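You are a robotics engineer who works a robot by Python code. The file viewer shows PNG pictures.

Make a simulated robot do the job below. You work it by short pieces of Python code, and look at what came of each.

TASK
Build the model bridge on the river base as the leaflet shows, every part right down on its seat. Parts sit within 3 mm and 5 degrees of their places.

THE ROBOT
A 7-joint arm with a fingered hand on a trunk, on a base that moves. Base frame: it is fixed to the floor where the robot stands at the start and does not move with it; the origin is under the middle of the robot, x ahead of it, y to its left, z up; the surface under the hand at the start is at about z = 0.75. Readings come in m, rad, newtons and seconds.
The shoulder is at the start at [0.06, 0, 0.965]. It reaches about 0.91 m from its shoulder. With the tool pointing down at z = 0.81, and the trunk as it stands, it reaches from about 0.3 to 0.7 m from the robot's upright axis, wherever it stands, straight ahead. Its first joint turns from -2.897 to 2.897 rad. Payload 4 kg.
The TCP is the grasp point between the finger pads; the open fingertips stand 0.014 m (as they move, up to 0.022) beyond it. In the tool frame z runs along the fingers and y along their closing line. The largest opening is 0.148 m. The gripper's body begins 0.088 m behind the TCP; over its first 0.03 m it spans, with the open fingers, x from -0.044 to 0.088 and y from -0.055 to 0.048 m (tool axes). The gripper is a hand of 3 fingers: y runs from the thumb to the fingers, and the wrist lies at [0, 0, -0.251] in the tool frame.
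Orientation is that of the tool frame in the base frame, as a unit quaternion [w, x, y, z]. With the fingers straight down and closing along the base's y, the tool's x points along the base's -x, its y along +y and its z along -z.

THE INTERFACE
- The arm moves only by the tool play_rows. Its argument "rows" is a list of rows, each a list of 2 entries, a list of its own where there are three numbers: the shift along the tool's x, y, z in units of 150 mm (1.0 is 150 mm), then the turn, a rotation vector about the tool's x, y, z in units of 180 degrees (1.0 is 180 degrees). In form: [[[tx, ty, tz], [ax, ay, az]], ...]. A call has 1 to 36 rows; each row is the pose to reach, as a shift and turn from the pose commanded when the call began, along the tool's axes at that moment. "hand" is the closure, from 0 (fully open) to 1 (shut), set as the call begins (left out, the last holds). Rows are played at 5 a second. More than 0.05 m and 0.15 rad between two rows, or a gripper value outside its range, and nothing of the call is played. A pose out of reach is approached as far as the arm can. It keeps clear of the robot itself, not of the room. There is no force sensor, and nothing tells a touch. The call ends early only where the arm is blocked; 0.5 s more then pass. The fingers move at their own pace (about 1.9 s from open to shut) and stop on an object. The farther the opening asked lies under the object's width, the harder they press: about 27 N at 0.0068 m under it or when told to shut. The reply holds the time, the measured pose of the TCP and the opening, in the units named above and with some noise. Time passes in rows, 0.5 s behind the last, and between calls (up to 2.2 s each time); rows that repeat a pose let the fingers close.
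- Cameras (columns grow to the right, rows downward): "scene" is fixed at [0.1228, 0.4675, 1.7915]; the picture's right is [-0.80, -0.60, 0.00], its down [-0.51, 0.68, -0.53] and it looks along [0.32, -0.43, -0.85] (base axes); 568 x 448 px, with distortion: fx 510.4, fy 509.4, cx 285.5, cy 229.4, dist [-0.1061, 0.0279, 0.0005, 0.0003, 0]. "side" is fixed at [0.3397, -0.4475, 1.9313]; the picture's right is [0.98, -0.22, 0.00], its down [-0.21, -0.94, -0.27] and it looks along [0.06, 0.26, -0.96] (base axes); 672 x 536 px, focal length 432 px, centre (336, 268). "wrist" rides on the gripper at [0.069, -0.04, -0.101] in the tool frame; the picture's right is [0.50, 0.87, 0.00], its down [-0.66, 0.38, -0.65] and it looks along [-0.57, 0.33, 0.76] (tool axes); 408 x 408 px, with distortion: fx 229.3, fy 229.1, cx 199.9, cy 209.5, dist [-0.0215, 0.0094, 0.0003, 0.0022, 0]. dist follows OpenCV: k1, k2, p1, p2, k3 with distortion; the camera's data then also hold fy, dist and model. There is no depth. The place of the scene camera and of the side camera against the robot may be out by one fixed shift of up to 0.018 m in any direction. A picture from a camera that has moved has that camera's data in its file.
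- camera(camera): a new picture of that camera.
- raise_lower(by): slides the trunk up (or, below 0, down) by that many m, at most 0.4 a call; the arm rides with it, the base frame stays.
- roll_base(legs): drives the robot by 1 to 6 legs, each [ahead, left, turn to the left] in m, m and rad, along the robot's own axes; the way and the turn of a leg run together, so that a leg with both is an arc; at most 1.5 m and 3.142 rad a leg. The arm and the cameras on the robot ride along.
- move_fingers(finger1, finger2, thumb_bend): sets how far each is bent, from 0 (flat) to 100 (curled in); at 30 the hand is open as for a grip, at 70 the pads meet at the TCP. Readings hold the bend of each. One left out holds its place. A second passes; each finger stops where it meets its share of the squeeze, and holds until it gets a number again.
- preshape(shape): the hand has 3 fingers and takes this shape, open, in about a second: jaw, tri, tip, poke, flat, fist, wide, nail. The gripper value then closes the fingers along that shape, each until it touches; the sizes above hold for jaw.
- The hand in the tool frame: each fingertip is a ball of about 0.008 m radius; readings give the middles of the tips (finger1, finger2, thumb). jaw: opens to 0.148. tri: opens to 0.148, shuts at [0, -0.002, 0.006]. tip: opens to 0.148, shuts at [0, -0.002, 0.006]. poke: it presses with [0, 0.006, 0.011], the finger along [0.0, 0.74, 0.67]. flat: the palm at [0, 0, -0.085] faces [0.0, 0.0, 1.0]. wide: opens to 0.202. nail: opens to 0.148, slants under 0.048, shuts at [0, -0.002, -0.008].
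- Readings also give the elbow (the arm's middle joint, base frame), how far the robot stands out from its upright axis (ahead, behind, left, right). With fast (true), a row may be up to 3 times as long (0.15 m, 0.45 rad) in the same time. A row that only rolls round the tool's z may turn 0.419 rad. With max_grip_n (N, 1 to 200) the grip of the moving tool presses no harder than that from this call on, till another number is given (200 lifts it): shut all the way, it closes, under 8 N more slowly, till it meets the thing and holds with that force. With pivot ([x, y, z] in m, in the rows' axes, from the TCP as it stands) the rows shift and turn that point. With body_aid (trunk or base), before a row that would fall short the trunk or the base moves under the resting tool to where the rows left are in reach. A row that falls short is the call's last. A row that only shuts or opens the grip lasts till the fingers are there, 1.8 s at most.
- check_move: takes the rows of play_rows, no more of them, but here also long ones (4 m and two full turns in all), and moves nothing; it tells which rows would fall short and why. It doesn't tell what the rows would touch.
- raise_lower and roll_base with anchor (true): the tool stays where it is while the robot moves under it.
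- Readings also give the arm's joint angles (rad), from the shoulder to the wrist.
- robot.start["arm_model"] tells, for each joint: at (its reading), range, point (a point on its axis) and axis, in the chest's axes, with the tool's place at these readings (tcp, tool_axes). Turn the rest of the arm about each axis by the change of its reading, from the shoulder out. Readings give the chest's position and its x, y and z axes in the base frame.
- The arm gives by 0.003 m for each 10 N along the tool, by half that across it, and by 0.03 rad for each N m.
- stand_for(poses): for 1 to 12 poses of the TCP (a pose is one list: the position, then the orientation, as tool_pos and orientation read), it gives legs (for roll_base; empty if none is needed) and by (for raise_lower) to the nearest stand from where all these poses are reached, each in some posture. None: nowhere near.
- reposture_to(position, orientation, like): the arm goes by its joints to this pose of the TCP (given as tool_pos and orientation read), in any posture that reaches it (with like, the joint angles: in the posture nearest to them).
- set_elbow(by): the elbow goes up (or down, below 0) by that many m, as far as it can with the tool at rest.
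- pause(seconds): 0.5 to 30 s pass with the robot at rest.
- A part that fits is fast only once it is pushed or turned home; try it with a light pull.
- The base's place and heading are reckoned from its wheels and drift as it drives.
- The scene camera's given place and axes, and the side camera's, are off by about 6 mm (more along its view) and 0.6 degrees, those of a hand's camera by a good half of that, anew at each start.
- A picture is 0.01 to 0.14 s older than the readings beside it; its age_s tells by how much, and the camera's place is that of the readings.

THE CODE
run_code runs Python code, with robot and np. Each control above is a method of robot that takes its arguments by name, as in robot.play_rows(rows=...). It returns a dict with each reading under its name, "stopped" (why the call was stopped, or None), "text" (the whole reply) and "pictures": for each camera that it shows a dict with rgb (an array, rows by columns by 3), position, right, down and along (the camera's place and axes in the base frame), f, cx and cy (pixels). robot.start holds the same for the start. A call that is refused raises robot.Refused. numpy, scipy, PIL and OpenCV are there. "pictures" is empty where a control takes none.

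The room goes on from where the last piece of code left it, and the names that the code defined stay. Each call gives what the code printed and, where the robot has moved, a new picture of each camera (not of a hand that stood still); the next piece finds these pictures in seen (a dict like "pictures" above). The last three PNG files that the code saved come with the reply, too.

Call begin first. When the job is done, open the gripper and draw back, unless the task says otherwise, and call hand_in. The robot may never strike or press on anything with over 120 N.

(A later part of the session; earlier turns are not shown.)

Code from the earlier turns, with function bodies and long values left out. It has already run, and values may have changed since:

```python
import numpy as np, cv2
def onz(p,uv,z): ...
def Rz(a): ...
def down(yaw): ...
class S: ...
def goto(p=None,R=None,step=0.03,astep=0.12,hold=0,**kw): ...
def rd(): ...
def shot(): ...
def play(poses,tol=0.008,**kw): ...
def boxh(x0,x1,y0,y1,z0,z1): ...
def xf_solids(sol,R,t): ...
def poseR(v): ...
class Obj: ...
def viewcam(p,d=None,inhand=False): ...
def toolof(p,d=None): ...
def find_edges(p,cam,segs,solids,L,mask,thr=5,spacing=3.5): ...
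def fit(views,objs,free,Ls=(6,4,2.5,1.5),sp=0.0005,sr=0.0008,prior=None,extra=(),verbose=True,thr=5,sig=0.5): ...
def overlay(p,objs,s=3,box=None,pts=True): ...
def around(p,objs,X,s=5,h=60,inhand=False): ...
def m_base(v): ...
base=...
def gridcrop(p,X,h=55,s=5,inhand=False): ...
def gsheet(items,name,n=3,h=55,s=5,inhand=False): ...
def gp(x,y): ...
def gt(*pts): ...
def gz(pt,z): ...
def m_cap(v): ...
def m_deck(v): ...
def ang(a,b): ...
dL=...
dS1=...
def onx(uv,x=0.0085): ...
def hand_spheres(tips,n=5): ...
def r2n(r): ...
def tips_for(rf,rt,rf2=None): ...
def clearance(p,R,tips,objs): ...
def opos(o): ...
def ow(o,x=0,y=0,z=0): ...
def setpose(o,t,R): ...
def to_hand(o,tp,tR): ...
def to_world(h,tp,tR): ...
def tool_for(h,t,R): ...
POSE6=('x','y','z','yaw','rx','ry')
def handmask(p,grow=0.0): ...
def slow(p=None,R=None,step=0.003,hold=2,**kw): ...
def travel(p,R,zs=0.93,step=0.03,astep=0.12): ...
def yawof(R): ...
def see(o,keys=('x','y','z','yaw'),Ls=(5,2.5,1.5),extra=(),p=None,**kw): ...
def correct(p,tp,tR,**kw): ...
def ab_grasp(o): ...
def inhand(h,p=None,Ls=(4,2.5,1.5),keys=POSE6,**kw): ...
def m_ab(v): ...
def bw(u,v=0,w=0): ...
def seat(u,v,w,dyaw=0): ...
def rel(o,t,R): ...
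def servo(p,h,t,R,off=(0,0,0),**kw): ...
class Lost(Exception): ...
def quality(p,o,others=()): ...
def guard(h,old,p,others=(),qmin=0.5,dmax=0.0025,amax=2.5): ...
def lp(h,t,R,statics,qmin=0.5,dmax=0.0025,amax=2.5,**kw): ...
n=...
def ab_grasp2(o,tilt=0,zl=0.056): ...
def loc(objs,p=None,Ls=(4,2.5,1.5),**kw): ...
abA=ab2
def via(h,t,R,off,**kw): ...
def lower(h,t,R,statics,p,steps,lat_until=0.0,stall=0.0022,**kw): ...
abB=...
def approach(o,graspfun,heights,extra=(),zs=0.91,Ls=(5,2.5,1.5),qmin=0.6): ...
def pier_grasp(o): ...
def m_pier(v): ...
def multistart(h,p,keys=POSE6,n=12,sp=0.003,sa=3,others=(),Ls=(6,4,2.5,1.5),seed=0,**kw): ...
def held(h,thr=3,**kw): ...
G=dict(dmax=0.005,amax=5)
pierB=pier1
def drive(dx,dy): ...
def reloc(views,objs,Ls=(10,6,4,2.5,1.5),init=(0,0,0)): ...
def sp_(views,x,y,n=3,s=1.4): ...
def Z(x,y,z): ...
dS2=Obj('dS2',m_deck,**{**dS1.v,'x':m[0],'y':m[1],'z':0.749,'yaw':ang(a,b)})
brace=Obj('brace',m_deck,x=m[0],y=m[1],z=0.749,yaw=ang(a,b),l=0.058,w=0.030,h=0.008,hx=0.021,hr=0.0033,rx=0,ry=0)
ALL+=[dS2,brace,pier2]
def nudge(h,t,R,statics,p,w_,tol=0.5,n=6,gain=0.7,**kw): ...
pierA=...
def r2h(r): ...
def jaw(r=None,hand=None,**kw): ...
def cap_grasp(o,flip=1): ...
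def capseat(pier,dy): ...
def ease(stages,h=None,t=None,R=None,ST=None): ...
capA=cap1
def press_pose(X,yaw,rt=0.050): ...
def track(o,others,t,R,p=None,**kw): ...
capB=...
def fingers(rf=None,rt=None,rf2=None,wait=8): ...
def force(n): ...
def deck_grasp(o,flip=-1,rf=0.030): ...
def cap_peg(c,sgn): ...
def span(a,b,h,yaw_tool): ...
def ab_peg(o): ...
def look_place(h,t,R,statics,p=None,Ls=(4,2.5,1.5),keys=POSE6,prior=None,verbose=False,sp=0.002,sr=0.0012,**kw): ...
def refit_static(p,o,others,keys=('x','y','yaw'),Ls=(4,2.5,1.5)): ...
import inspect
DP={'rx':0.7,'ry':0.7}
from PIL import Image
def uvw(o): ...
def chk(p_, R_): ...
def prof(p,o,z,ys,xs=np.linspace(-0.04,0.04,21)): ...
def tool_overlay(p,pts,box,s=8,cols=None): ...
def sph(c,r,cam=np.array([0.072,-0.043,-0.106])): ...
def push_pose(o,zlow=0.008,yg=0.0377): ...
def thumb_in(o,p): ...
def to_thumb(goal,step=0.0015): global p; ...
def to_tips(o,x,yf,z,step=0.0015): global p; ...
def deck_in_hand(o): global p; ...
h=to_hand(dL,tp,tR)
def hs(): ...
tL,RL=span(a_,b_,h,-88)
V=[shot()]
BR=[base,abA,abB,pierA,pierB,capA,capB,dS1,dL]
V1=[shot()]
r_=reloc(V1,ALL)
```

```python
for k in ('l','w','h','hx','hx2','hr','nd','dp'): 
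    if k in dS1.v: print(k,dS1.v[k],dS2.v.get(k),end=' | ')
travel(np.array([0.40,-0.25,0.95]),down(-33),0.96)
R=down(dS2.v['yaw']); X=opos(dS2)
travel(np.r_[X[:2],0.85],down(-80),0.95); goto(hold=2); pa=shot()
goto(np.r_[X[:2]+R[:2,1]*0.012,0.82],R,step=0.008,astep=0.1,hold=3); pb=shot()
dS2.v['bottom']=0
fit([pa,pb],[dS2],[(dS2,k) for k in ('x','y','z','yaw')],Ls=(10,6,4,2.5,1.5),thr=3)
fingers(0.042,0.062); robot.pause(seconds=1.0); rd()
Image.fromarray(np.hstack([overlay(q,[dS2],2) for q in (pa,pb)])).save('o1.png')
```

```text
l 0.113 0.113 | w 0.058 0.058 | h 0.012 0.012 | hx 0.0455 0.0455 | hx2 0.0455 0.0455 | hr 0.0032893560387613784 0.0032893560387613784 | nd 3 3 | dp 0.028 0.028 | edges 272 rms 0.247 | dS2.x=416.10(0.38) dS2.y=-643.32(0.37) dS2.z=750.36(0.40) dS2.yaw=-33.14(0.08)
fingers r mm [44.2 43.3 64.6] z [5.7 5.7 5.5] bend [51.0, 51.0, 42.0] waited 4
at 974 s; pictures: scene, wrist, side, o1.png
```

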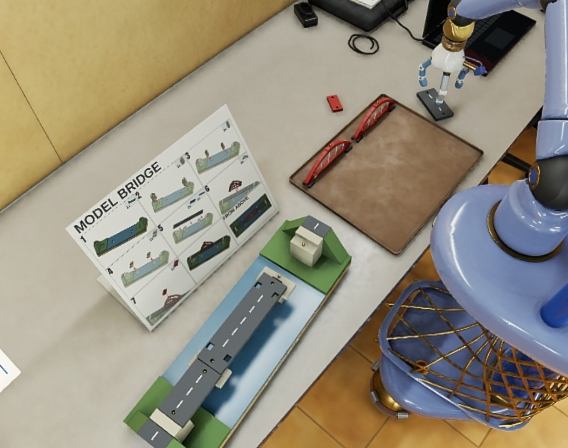

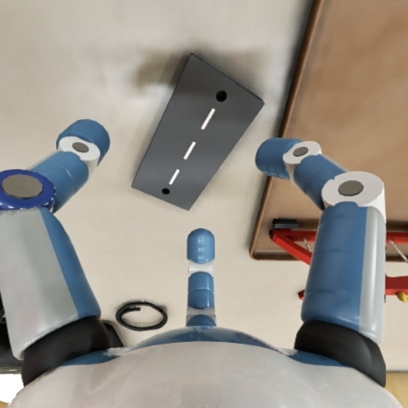

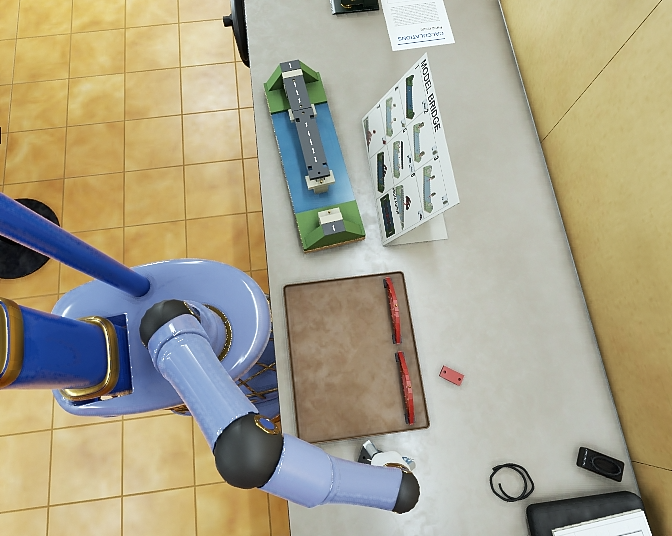

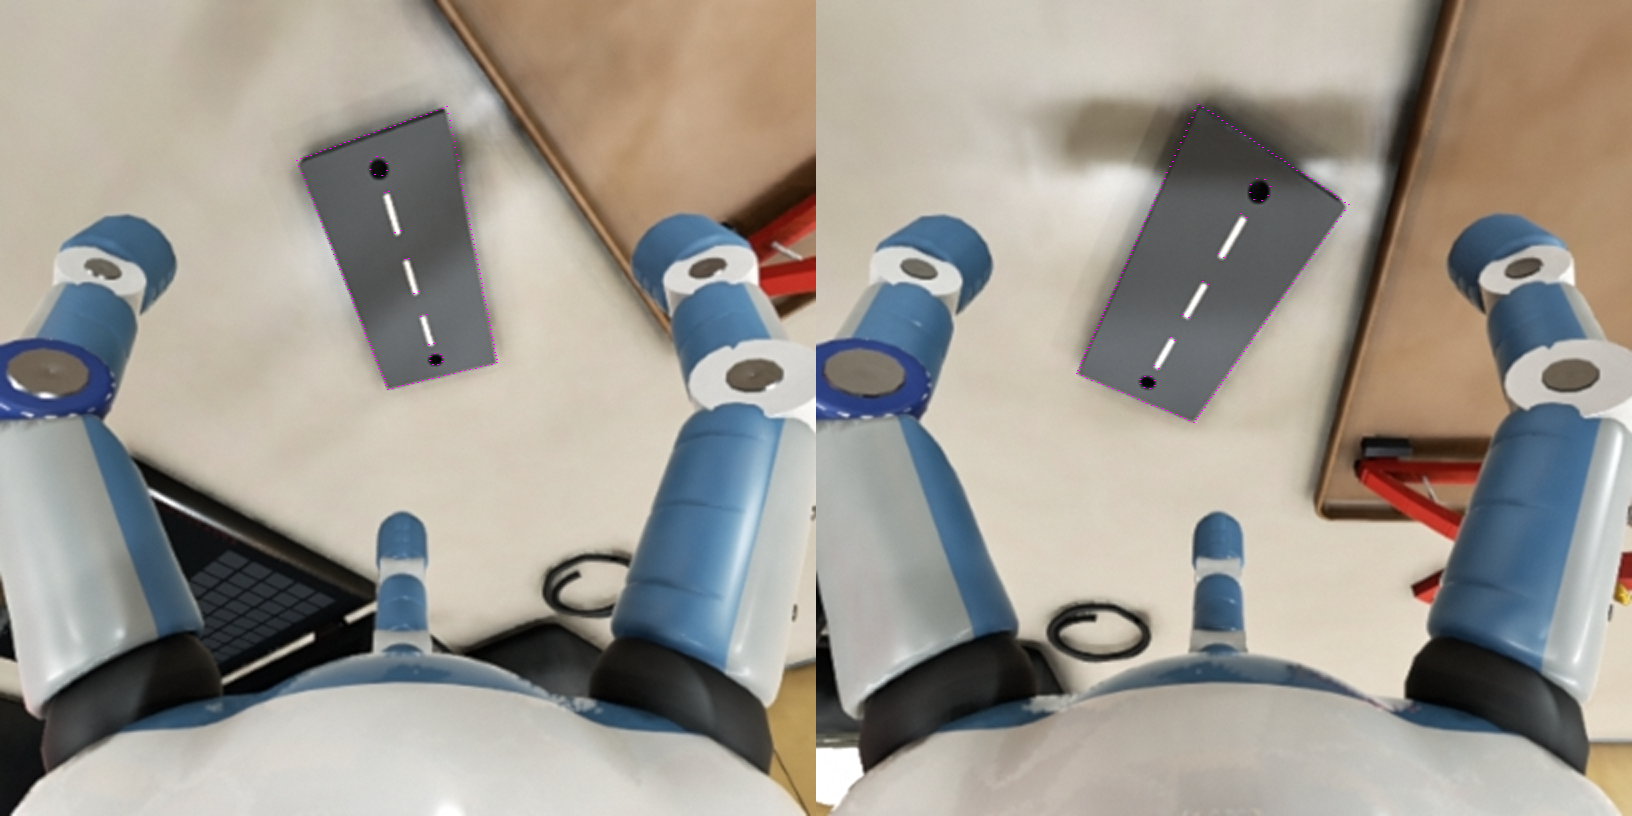

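```python
dS2.v['bottom']=1; dS2.v['z']=0.749
fit([pa,pb],[dS2],[(dS2,k) for k in ('x','y','z','yaw')],Ls=(4,2.5,1.5),thr=3)
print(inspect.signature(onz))
A,B=[np.array(onz(pb,*uv,0.757)) if len(inspect.signature(onz).parameters)==4 else np.array(onz(pb,uv,0.757)) for uv in ((312,0),(250,250))]
Ad,Bd=[(Rz(dS2.v['yaw']).T@(x-opos(dS2)))[:2]*1000 for x in (A,B)]; print(Ad,Bd)
n=np.array([-(Bd-Ad)[1],(Bd-Ad)[0]]); n/=np.linalg.norm(n)
for f in ((8-38,37.5),(8+38,37.5)): print(f,'dist to rim',abs((np.array(f)-Ad)@n))
print(S.R)
```

```text
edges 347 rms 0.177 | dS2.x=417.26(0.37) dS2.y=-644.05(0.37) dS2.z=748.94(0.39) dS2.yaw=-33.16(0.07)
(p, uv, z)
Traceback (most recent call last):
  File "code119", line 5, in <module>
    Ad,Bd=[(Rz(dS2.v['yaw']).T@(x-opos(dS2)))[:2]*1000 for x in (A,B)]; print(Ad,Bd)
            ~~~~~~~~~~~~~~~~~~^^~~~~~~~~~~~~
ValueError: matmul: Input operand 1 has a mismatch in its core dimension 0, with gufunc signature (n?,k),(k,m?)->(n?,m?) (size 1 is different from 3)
at 974 s; pictures: none, as the robot has not moved
```

```python
A=A.reshape(3);B=B.reshape(3)
Ad,Bd=[(Rz(dS2.v['yaw']).T@(x-opos(dS2)))[:2]*1000 for x in (A,B)]; print(Ad,Bd)
n=np.array([-(Bd-Ad)[1],(Bd-Ad)[0]]); n/=np.linalg.norm(n)
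for f in ((8-38,37.5),(8+38,37.5)): print(f,'dist to rim',abs((np.array(f)-Ad)@n))
print(S.R); print(thumb_in(dS2,pb).round(1))
```

```text
[-107.3133   18.443 ] [ 75.7566 118.0721]
(-30, 37.5) dist to rim 20.21789215593691
(46, 37.5) dist to rim 56.54680366876434
[[-0.8361  0.5486  0.    ]
 [ 0.5486  0.8361  0.    ]
 [ 0.      0.     -1.    ]]
[[-40.9  31.2  66. ]
 [ 34.6  30.1  66. ]
 [ -3.5 -56.1  66.1]]
at 974 s; pictures: none, as the robot has not moved
```

```python
fingers(0.044,0.058); robot.pause(seconds=1.0); rd()
goto(S.p,down(dS2.v['yaw']),hold=1)
p=shot(); fit([p],[dS2],[],sp=0.002,sr=0.0008,Ls=(4,2.5,1.5),thr=3,verbose=False)
to_tips(dS2,8,39,40,0.004)
to_tips(dS2,8,39,25,0.002)
to_tips(dS2,8,38.7,16.5)
to_tips(dS2,8,38.3,10.5,0.001)
Image.fromarray(overlay(p,[dS2],2)).save('o1.png')
```

```text
fingers r mm [44.9 45.2 58.9] z [5.9 5.4 6. ] bend [50.0, 50.0, 44.0] waited 1
[[-30.8, 40.1, 39.6], [47.1, 40.0, 40.0], [7.8, -41.4, 39.1]] [ 0.5  0.1 -0.4]
t 979.5 pos [ 0.4328 -0.6328  0.7942] err mm [-3.9  1.4 -0.2] rot err deg [ 0.33 -0.1   0.06] w 0.0742 bend [50.0, 50.0, 44.0] stopped None
[[-30.2, 38.7, 25.3], [47.7, 38.7, 25.8], [8.6, -42.7, 25.0]] [-0.5 -0.6  0.9]
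t 981.6 pos [ 0.4331 -0.6348  0.7795] err mm [-2.9  0.2 -0.3] rot err deg [ 0.33 -0.1   0.06] w 0.0742 bend [50.0, 50.0, 44.0] stopped None
[[-31.3, 37.7, 16.6], [46.6, 37.6, 17.0], [7.4, -43.8, 16.2]] [-0.9 -0.   0.9]
t 983.3 pos [ 0.434  -0.6344  0.7706] err mm [-1.4  0.2 -0.3] rot err deg [ 0.33 -0.1   0.06] w 0.0742 bend [50.0, 50.0, 44.0] stopped None
[[-31.4, 39.3, 10.7], [46.5, 39.2, 11.1], [7.3, -42.2, 10.1]] [-0.7 -0.2  0.5]
t 985.2 pos [ 0.4326 -0.635   0.7654] err mm [-3.4 -0.8  0.6] rot err deg [ 0.33 -0.1   0.06] w 0.0743 bend [50.0, 50.0, 44.0] stopped None
at 985 s; pictures: scene, wrist, side, o1.png
```

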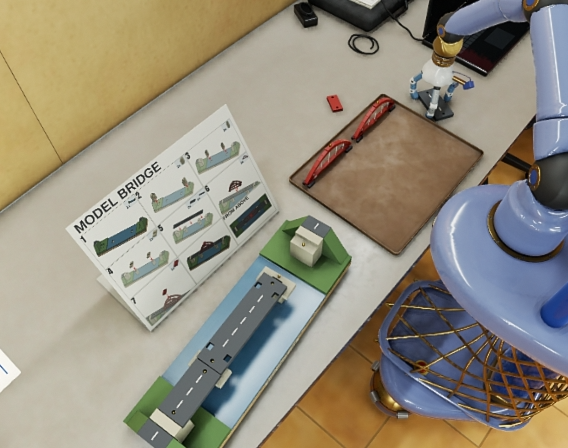

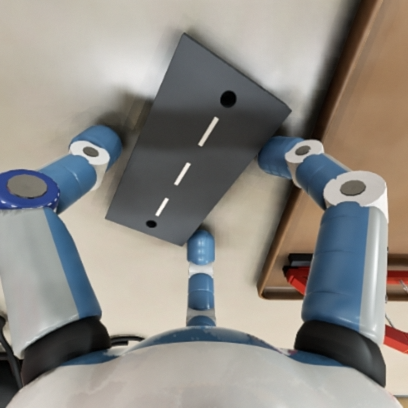

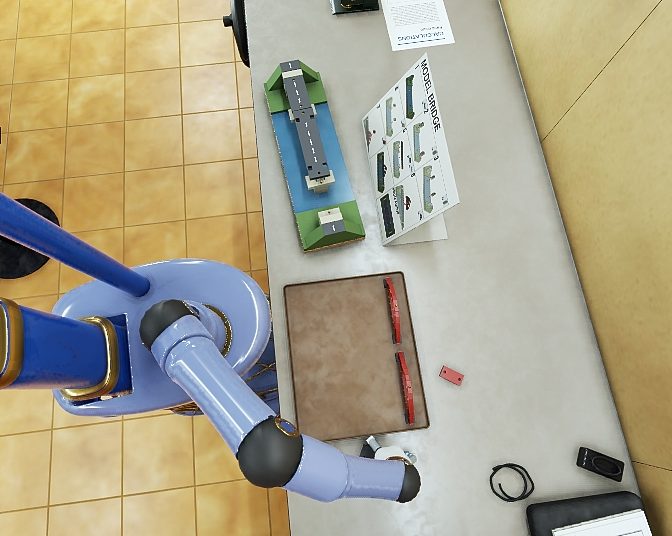

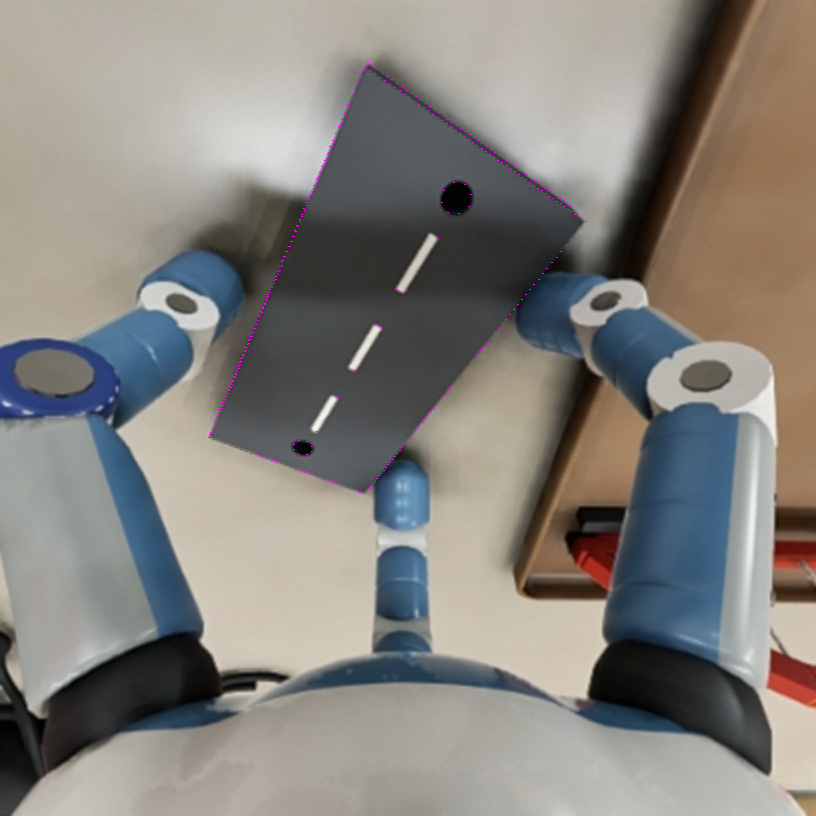

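```python
slow(S.p+[0,0,-0.0005],step=0.001)
force(10); fingers(None,0.028); robot.pause(seconds=1.0); rd()
deck_in_hand(dS2)
tp,tR=toolof(p,p['d']); h=to_hand(dS2,tp,tR); h.v['bottom']=1
slow(S.p+[0,0,0.006],step=0.001); robot.pause(seconds=1.0); rd()
p=inhand(h,thr=3,Ls=(6,4,2.5,1.5),verbose=False); hs()
P0=S.p.copy()
play([(P0+d,S.R) for d in ([0.003,0,0.003],[-0.003,0,0],[0,0.003,0.003],[0,-0.003,0],[0,0,0.004],[0,0,0],[0,0,0])]); robot.pause(seconds=2.0); rd()
p=inhand(h,thr=3,verbose=False); hs()
Image.fromarray(overlay(p,[h],3)).save('o1.png')
```

```text
fingers r mm [44.9 44.4 46.7] z [7.2 7.5 6.7] bend [50.0, 50.0, 50.0] waited 2
deck in tool [  8.1 -12.6  17.1] yaw -32.97 tips [[38.5, 23.2, 7.2], [-38.2, 22.6, 7.5], [-0.2, -46.7, 6.7]] [50.0, 50.0, 50.0]
inhand [ -8.1 -13.1 -17.3] [ 0.22 -0.13 -0.07] q 0.82 [[39.0, 22.9, 6.8], [-38.8, 21.5, 7.3], [-0.2, -46.7, 6.7]]
inhand [ -8.1 -13.2 -17.3] [ 0.21 -0.14 -0.08] q 0.82 [[39.0, 22.9, 6.8], [-38.8, 21.5, 7.3], [-0.2, -46.7, 6.7]]
at 998 s; pictures: scene, wrist, side, o1.png
```

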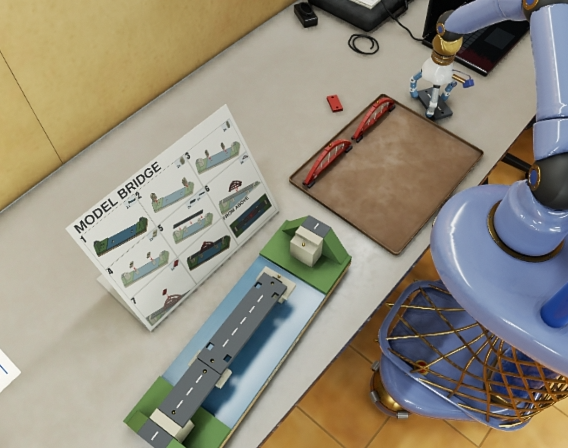

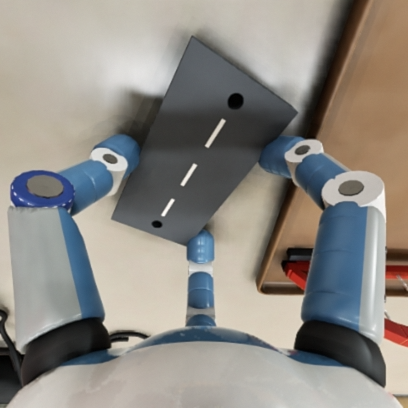

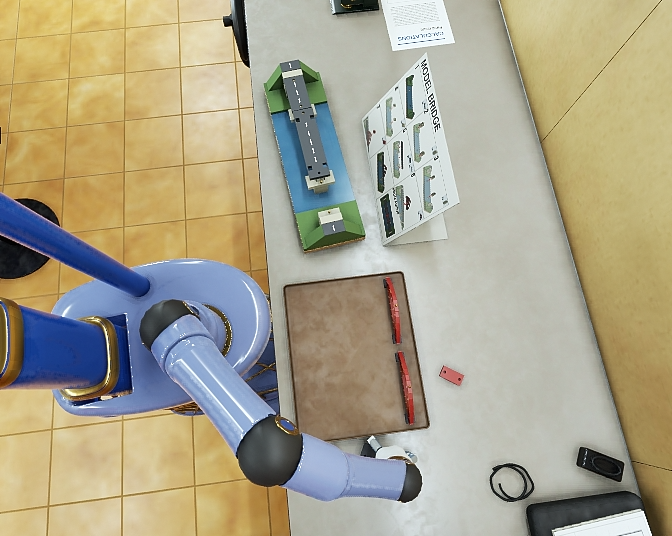

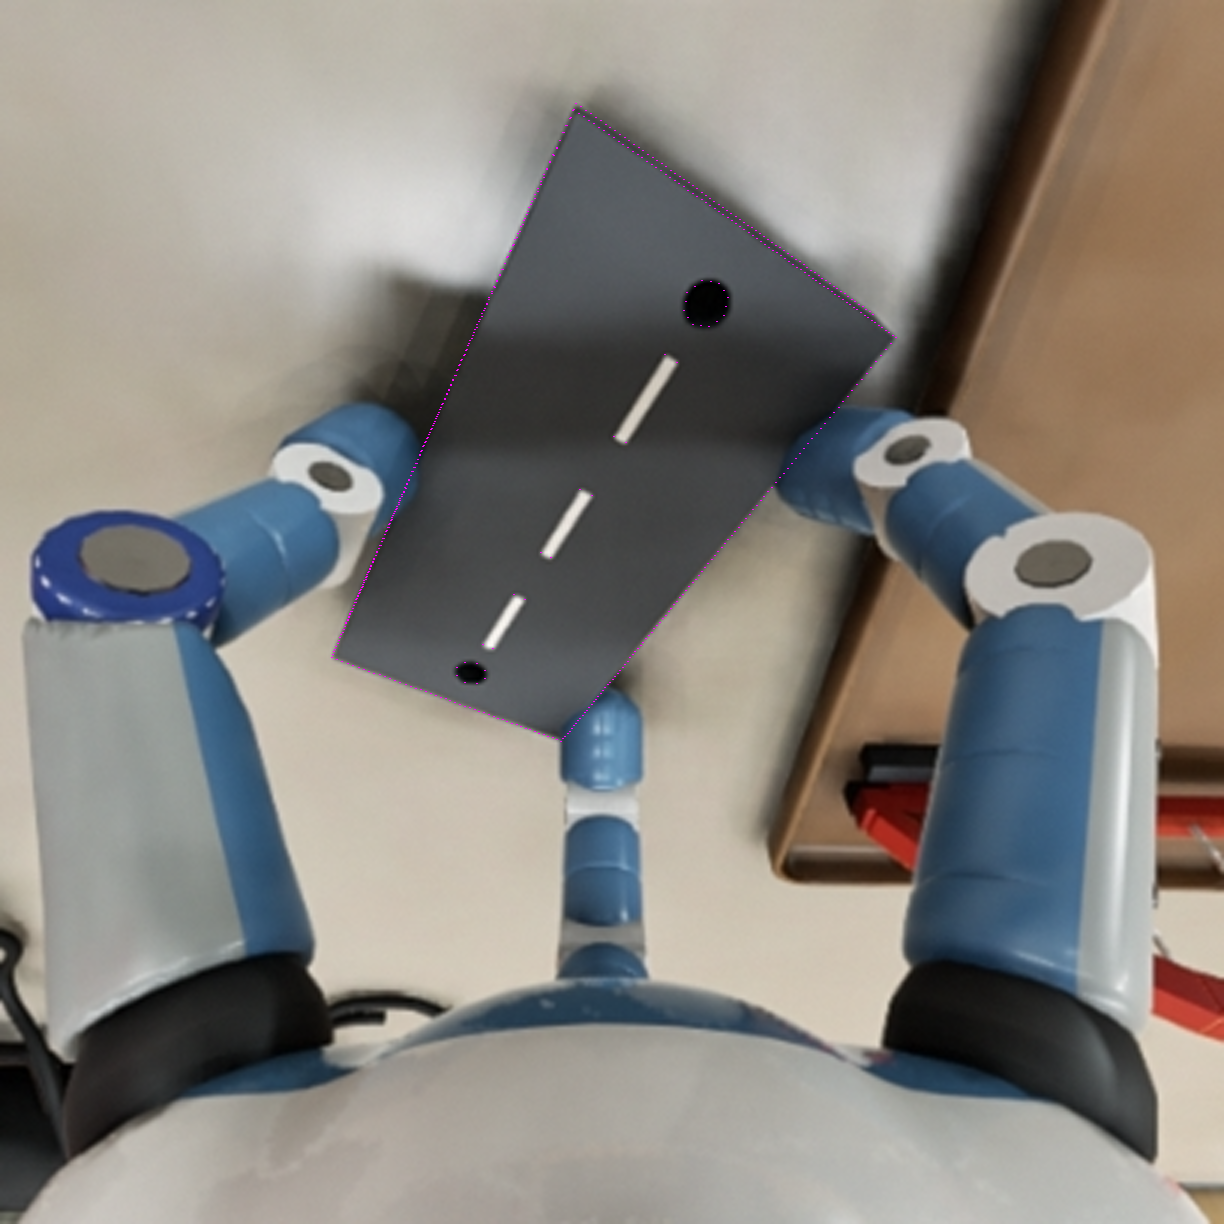

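```python
if dS2 in ALL: ALL.remove(dS2)
goto(S.p+[0,0,0.03],S.R,step=0.004,hold=0)
goto(np.r_[S.p[:2],0.915],S.R,step=0.010,hold=2)
p=held(h,**G); hs()
tD,RD=span(cap_peg(capA,-1),ab_peg(abA),h,-88)
tp,tR=tool_for(h,tD+[0,0,0.05],RD); print(tp,yawof(tR))
goto(np.array([0.43,-0.2,0.915]),tR,step=0.014,astep=0.04,hold=1)
p=held(h,**G); hs()
goto(tp,tR,step=0.012,astep=0.03,hold=2)
ST=[dL,capA,abA,base,pierA]
p=lp(h,tD,RD,ST,thr=3,prior=DP)
via(h,tD,RD,(0,0,0.028),step=0.004)
p=lp(h,tD,RD,ST,thr=3,prior=DP)
Image.fromarray(overlay(p,[h]+ST,3)).save('o1.png')
```

```text
edges 229 rms 0.296 | dS2H.x=-7.98(0.04) dS2H.y=-13.01(0.04) dS2H.z=-17.74(0.13) dS2H.yaw=0.24(0.04) dS2H.rx=0.12(0.22) dS2H.ry=-0.53(0.17)
  fit quality 0.81 shift 0.5 mm 0.5 deg
inhand [ -8.  -13.  -17.7] [ 0.24  0.12 -0.53] q 0.81 [[39.0, 22.9, 6.8], [-38.8, 21.5, 7.3], [-0.2, -46.7, 6.7]]
peg distance 0.0910609069709948 u,v [array([-122.2,   -0. ,   97.5]), array([-213.3,    0.1,   97.4])]
[0.439  0.0462 0.9151] -88.6856055694573
edges 226 rms 0.284 | dS2H.x=-8.47(0.06) dS2H.y=-13.09(0.05) dS2H.z=-17.41(0.15) dS2H.yaw=0.11(0.06) dS2H.rx=-0.04(0.28) dS2H.ry=-0.77(0.17)
  fit quality 0.78 shift 0.6 mm 0.3 deg
inhand [ -8.5 -13.1 -17.4] [ 0.11 -0.04 -0.77] q 0.78 [[39.0, 22.9, 6.8], [-38.8, 21.5, 7.3], [-0.2, -46.7, 6.7]]
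part-seat u,v,w mm [ 0.28  1.17 49.77] rot [-0.11  1.77 -0.25] | inhand [ -8.1 -13.  -17.9] [ 0.07  0.41 -2.12] | d [-0.9 -0.8 -0.1] [-0.   -0.03 -0.01] cmd-true [ 1.2 -0.2  0.1] q [0.97, 0.92, 0.0]
  fit quality 0.83 shift 0.6 mm 1.4 deg
part-seat u,v,w mm [-0.99  1.53 28.08] rot [-0.04  0.66 -0.16] | inhand [ -8.1 -13.  -17.7] [ 0.07  0.38 -2.79] | d [ 0.2 -1.3 -0.4] [ 0.03 -0.1  -0.01] cmd-true [1.5 1.  0.2] q [0.99, 0.9, 0.0]
  fit quality 0.74 shift 0.3 mm 0.7 deg
at 1016 s; pictures: scene, wrist, side, o1.png
```

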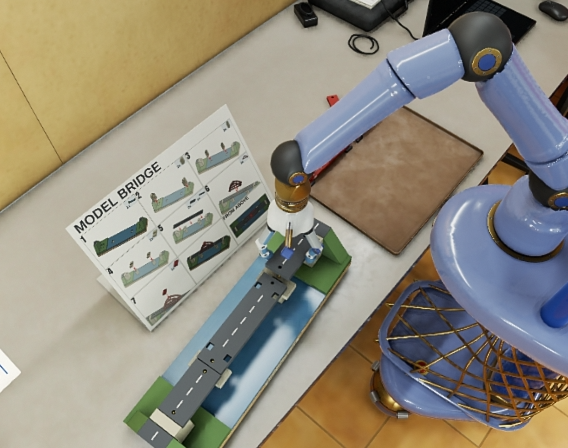

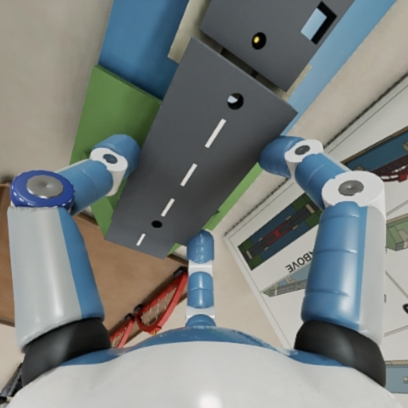

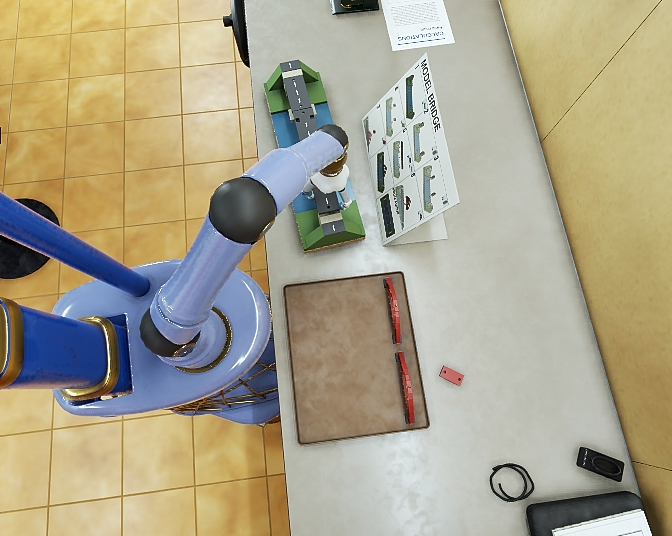

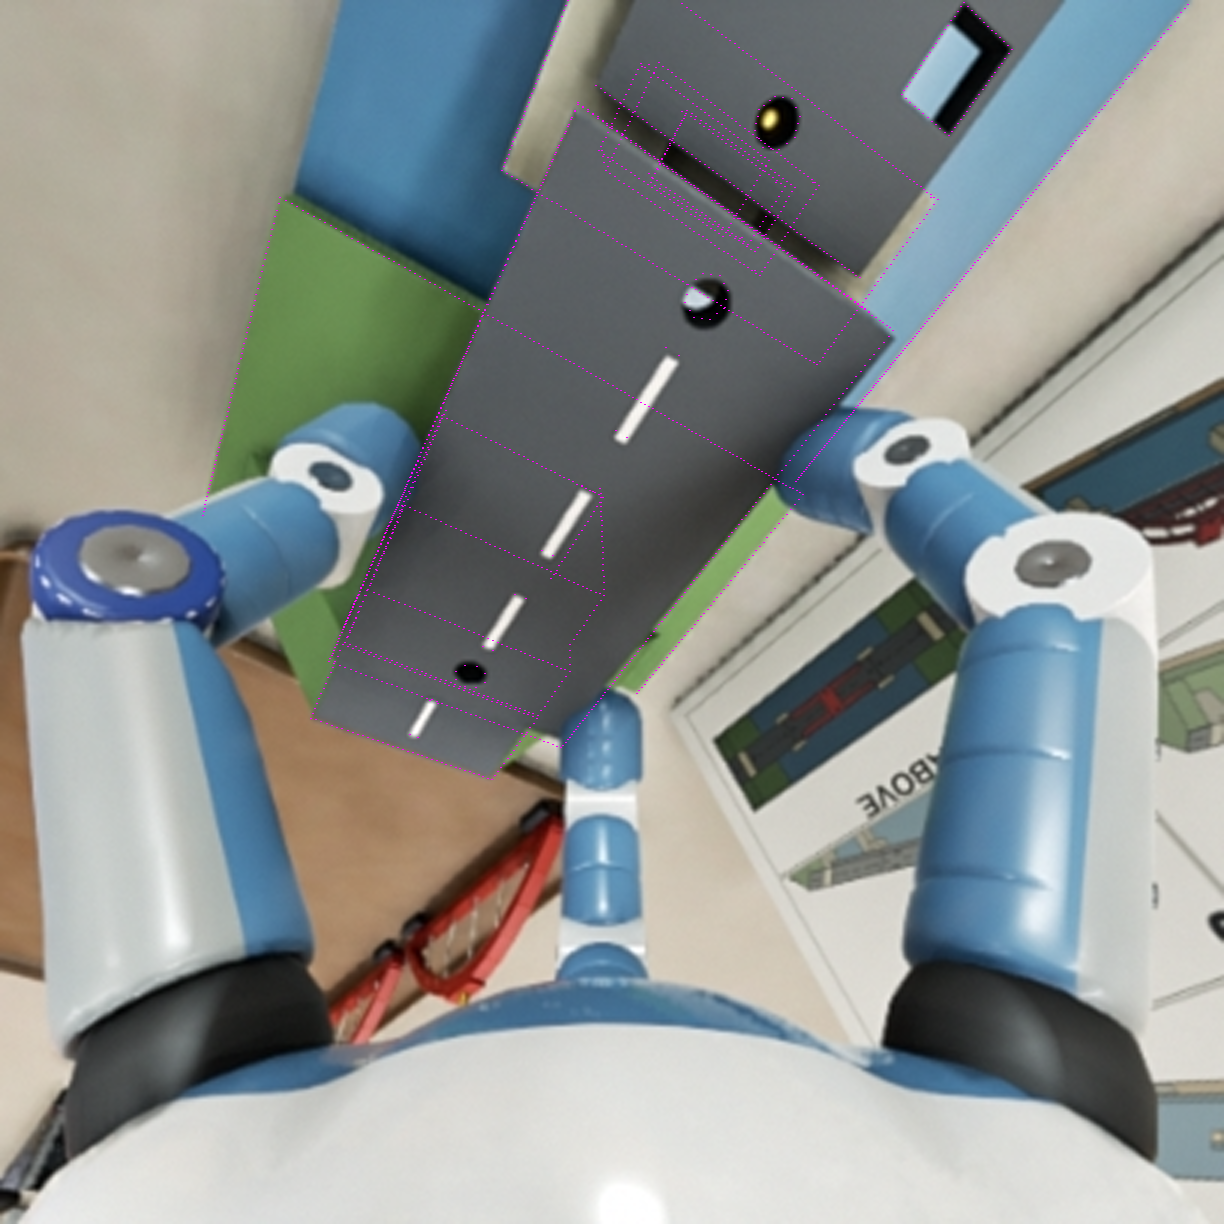

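```python
h.v.update(x=-0.0081,y=-0.01315,z=-0.0174,yaw=0.21,rx=-0.14,ry=-0.15,hr=0.00362)
import copy
hh=Obj('t',m_deck,**h.v) if False else None
def dash_c(p,cs):
    g=p['rgb'].astype(float).mean(2); out=[]
    for (u,v,ru,rv) in cs:
        w=g[v-rv:v+rv+1,u-ru:u+ru+1]; m=np.clip(w-(np.median(w)+40),0,None); yy,xx=np.mgrid[v-rv:v+rv+1,u-ru:u+ru+1]
        out.append([(m*xx).sum()/m.sum(),(m*yy).sum()/m.sum()])
    return np.array(out)
CS=[(215,133,13,18),(189,175,11,14),(168,207,9,11)]
D0=dash_c(p,CS); print(D0)
def look2(h,t,R,st):
    global p
    p=shot(); fit([p],list(st)+[h],[],Ls=(4,2.5,1.5),sp=0.002,sr=0.0012,verbose=False,thr=3)
    o=to_world(h,*toolof(p,p['d'])); d,a=rel(o,t,R); p['h']=dict(h.v); p['rel']=(d,a)
    dd=dash_c(p,CS)-D0
    print('part-seat',d.round(2),'rot',a.round(2),'| dash px',dd.round(2).tolist(),'| d',(p['d'][:3]*1000).round(1),'q',[round(quality(p,s_,[h]+[x for x in st if x is not s_]),2) for s_ in st[:4]])
    p['slip']=np.abs(dd).max(); return p
p=look2(h,tD,RD,ST)
Image.fromarray(overlay(p,[h],5,box=(90,10,320,270))).save('o1.png')
```

```text
[[215.0423 132.5872]
 [188.3711 174.1139]
 [167.2584 207.1147]]
part-seat [-0.96  1.64 28.32] rot [ 0.47 -1.99 -0.01] | dash px [[-0.0, 0.0], [0.01, -0.01], [-0.01, 0.01]] | d [ 0.2 -1.3 -0.4] q [0.97, 0.88, 0.0, 0.99]
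at 1016 s; pictures: o1.png
```

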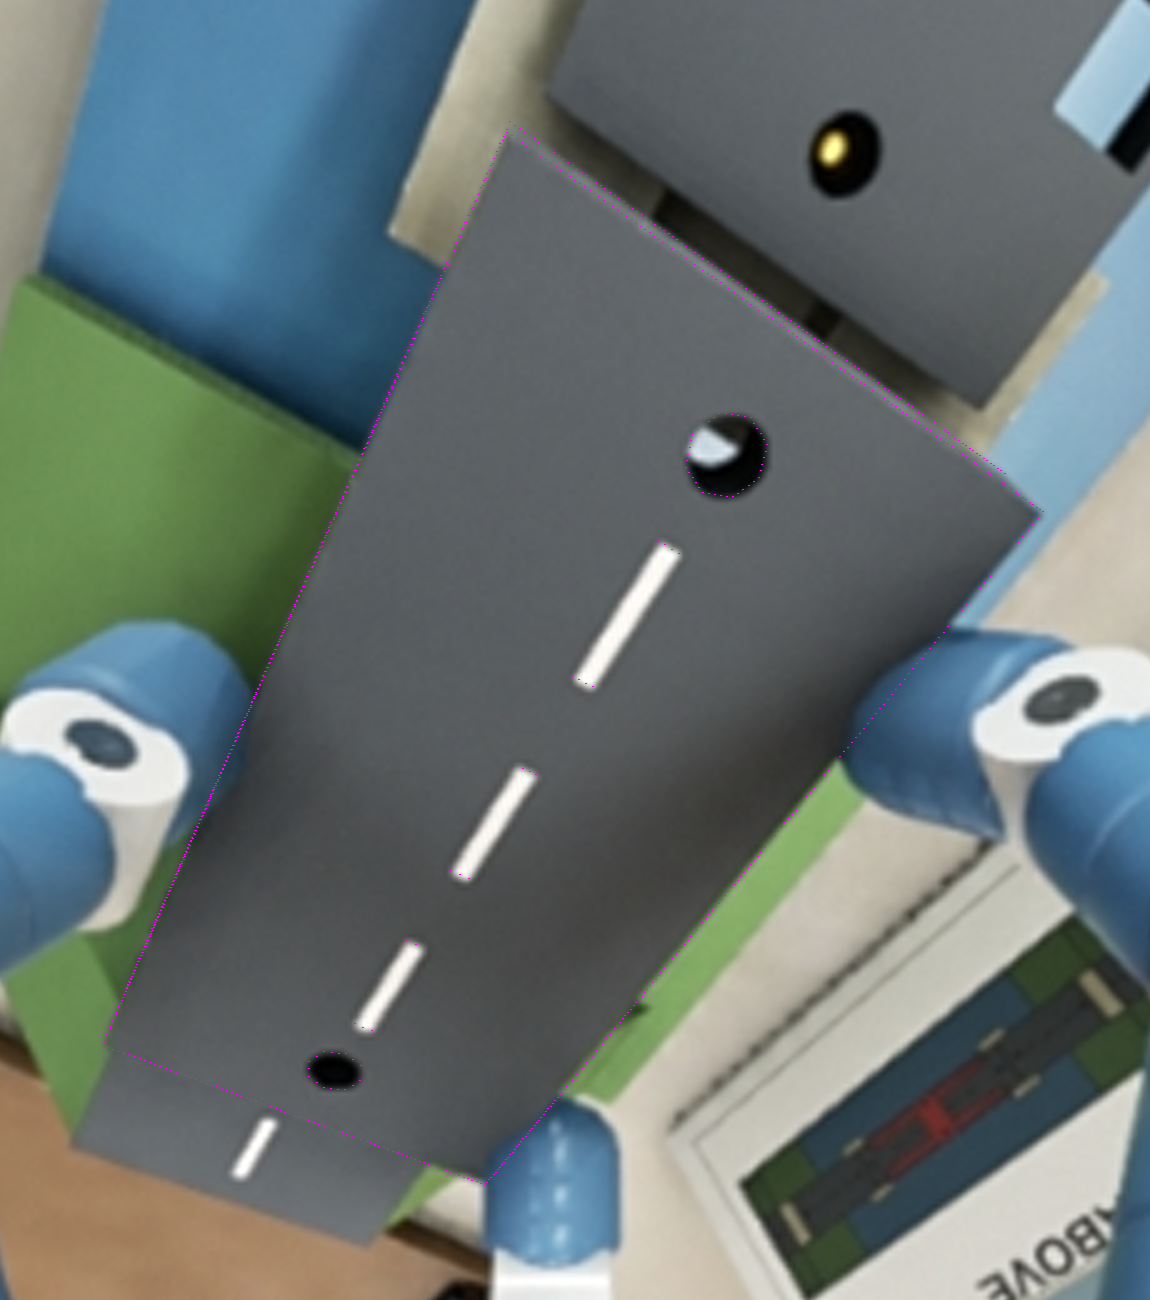

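```python
def nudge2(look,w_,tol=0.5,n=6,gain=0.65,uv=(0,0)):
    global p
    for k in range(n):
        d=p['rel'][0]/1000-np.r_[uv,0]/1000
        if np.abs(d[:2]).max()*1000<tol and abs(d[2]-w_)<0.0012: return True
        slow(S.p-Rz(base.v['yaw'])@np.r_[gain*d[:2],max(gain,0.8)*(d[2]-w_)],step=0.001); p=look()
        if p['slip']>0.8: print('SLIP'); return False
    return np.abs(p['rel'][0][:2]-np.array(uv)).max()<tol*1.6
def lower2(look,w_end,dz=0.0015,gain=0.5,slip=0.8,n=12,uv=(0,0),maxlat=1.6):
    global p
    for k in range(n):
        d=p['rel'][0]/1000-np.r_[uv,0]/1000
        if d[2]<w_end+0.0005: return True
        slow(S.p+Rz(base.v['yaw'])@np.r_[-gain*np.clip(d[:2],-0.001,0.001),-min(dz,d[2]-w_end)],step=0.001); p=look()
        if p['slip']>slip: print('SLIP'); return False
        if np.abs(p['rel'][0][:2]-np.array(uv)).max()>maxlat: print('OFF'); return False
    return False
LK=lambda: look2(h,tD,RD,ST)
servo(p,h,tD,RD,off=(0,0,0.019)); p=LK()
print(nudge2(LK,0.015,tol=0.4))
Image.fromarray(overlay(p,[h]+ST,3)).save('o1.png')
```

```text
correct mm [ 1.5  1.6 -8.9] deg [-1.97 -0.53  0.01]
part-seat [-0.17  0.04 18.95] rot [ 0.1  -0.38 -0.04] | dash px [[0.01, -0.02], [0.02, -0.03], [-0.01, 0.01]] | d [-0.1 -1.3 -0.1] q [0.97, 0.88, 0.9, 0.88]
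part-seat [-0.87 -0.12 15.98] rot [ 0.06 -0.33 -0.1 ] | dash px [[0.0, -0.01], [0.01, -0.01], [-0.01, 0.02]] | d [ 0.2 -0.6 -0.4] q [0.95, 0.95, 0.91, 0.88]
part-seat [-0.72 -0.23 15.54] rot [ 0.06 -0.33 -0.09] | dash px [[0.01, -0.03], [0.01, -0.01], [-0.01, 0.01]] | d [ 0.2 -0.7 -0.4] q [0.96, 0.89, 0.88, 0.87]
part-seat [ 0.95 -0.51 14.46] rot [ 0.09 -0.34 -0.06] | dash px [[-0.01, 0.0], [0.02, -0.03], [-0.03, 0.03]] | d [-0.3 -0.7  0.2] q [0.99, 0.88, 0.98, 0.86]
part-seat [-0.17 -0.48 15.  ] rot [ 0.06 -0.38 -0.06] | dash px [[0.0, -0.01], [0.01, -0.02], [-0.01, 0.0]] | d [ 0.1 -1.1  0.1] q [0.99, 0.86, 1.0, 0.87]
part-seat [ 0.6   1.08 14.7 ] rot [ 0.03 -0.32 -0.11] | dash px [[0.01, -0.02], [0.03, -0.03], [-0.01, 0.01]] | d [-0.7 -0.9  1.2] q [0.94, 0.9, 1.0, 0.86]
part-seat [ 2.35  0.45 15.98] rot [ 0.14 -0.22 -0.05] | dash px [[0.01, -0.02], [0.01, -0.01], [-0.02, 0.02]] | d [0.6 1.2 1.5] q [0.72, 0.77, 0.24, 0.76]
False
at 1023 s; pictures: scene, wrist, side, o1.png
```

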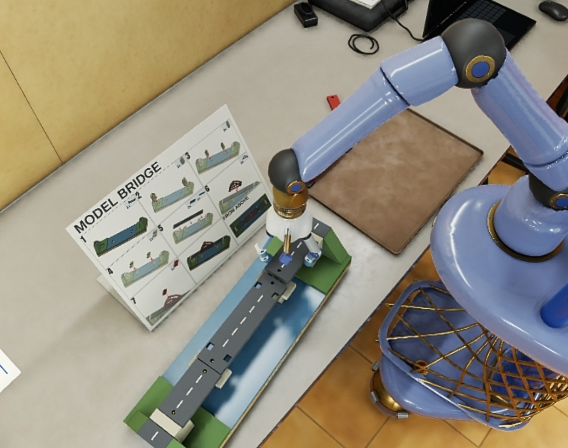

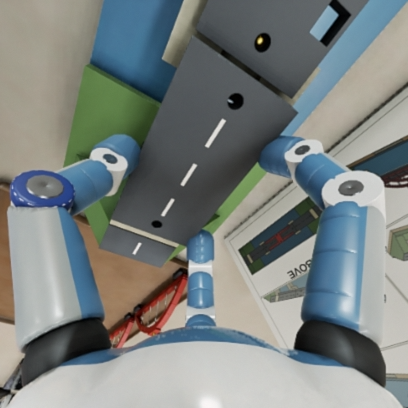

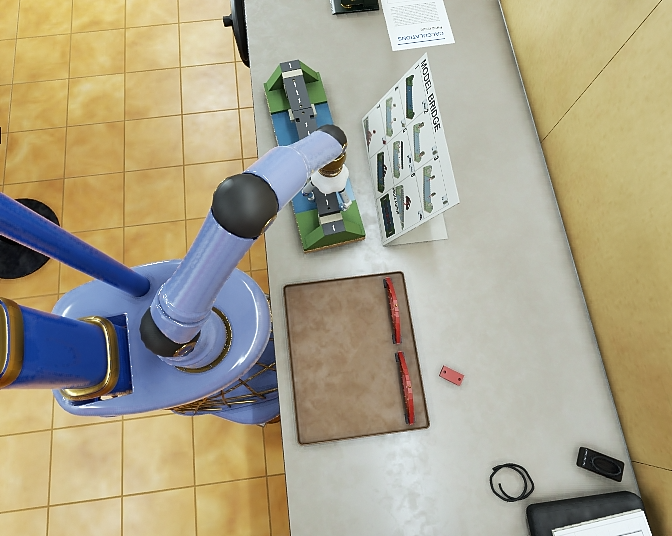

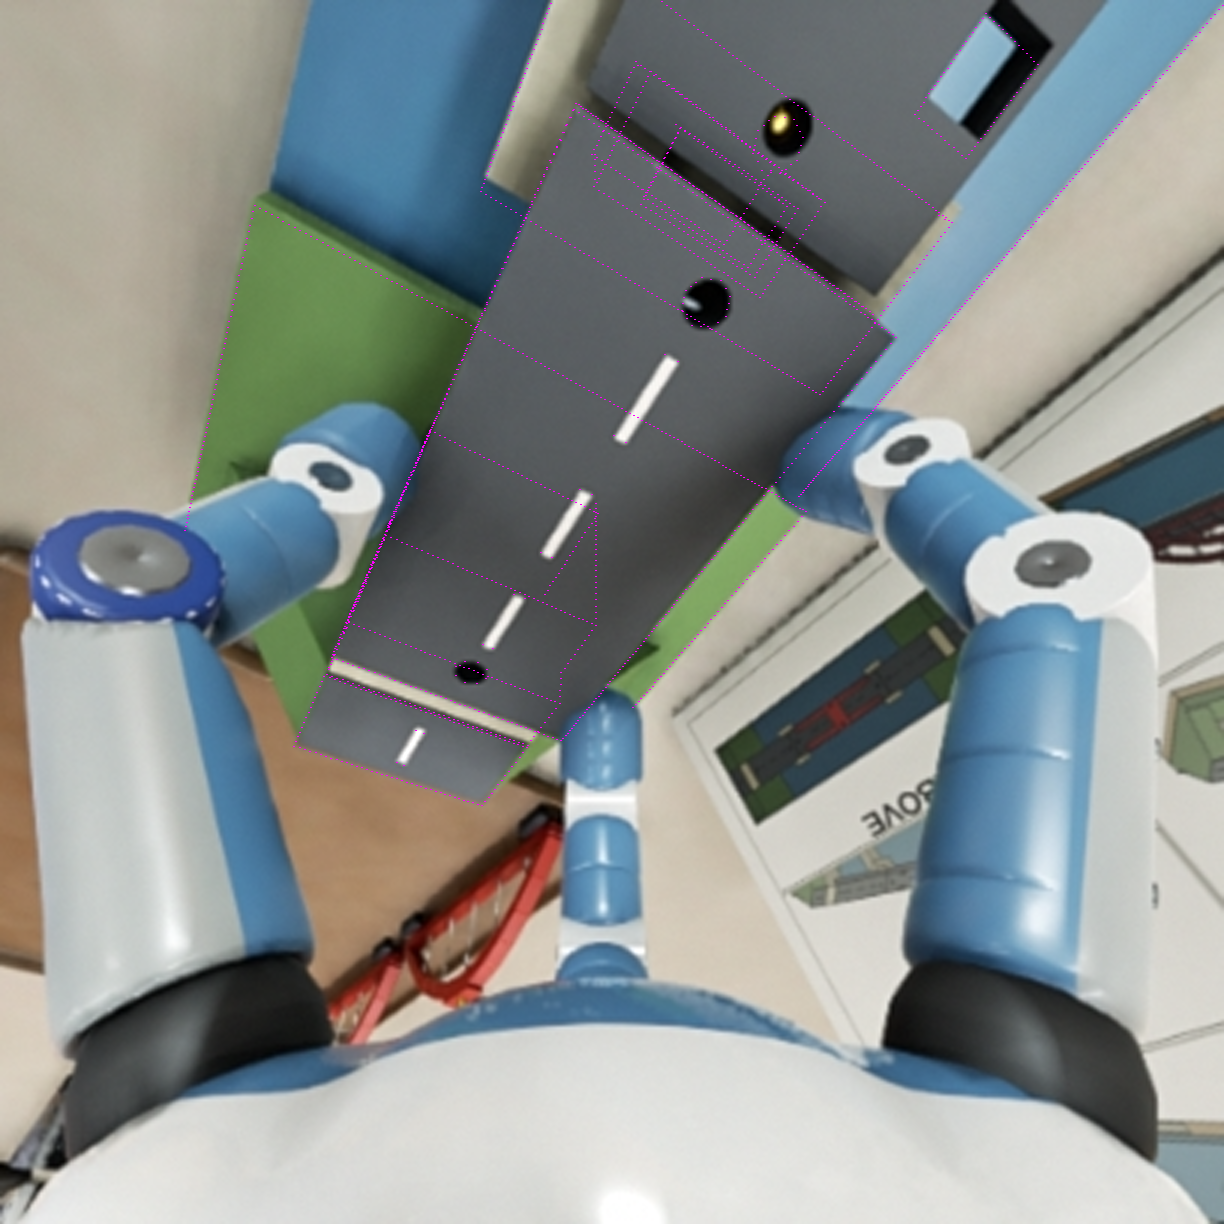

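```python
DPREV=np.zeros(6)
def camfit(p,st,occ):
    global DPREV
    best=None; U=Rz(base.v['yaw'])[:,0]
    for init in (DPREV,np.zeros(6),np.r_[U*0.002,0,0,0],np.r_[-U*0.002,0,0,0]):
        p['d']=np.array(init,float).copy()
        fit([p],list(st)+list(occ),[],Ls=(4,2.5,1.5),sp=0.002,sr=0.0012,verbose=False,thr=3)
        qs=[quality(p,s_,list(occ)+[x for x in st if x is not s_]) for s_ in st]
        sc=sum(qs)
        if best is None or sc>best[0]+0.01: best=(sc,p['d'].copy(),qs)
    p['d']=best[1]; DPREV=0.5*best[1]; p['qs']=best[2]; return p
def look2(h,t,R,st):
    global p
    p=camfit(shot(),st,[h])
    o=to_world(h,*toolof(p,p['d'])); d,a=rel(o,t,R); p['h']=dict(h.v); p['rel']=(d,a)
    dd=dash_c(p,CS)-D0; p['slip']=np.abs(dd).max()
    print('part-seat',d.round(2),'rot',a.round(2),'| slip px',round(p['slip'],2),'| d',(p['d'][:3]*1000).round(1),'q',np.round(p['qs'],2))
    return p
ST=[dL,capA,abA,base]
p=LK(); p=LK()
Image.fromarray(overlay(p,[h]+ST,3)).save('o1.png')
```

```text
part-seat [ 2.35  0.45 15.99] rot [ 0.13 -0.21 -0.05] | slip px 0.02 | d [0.6 1.2 1.5] q [0.72 0.77 0.24 0.74]
part-seat [ 2.35  0.45 16.  ] rot [ 0.13 -0.21 -0.05] | slip px 0.01 | d [0.6 1.2 1.5] q [0.72 0.77 0.24 0.75]
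at 1023 s; pictures: o1.png
```

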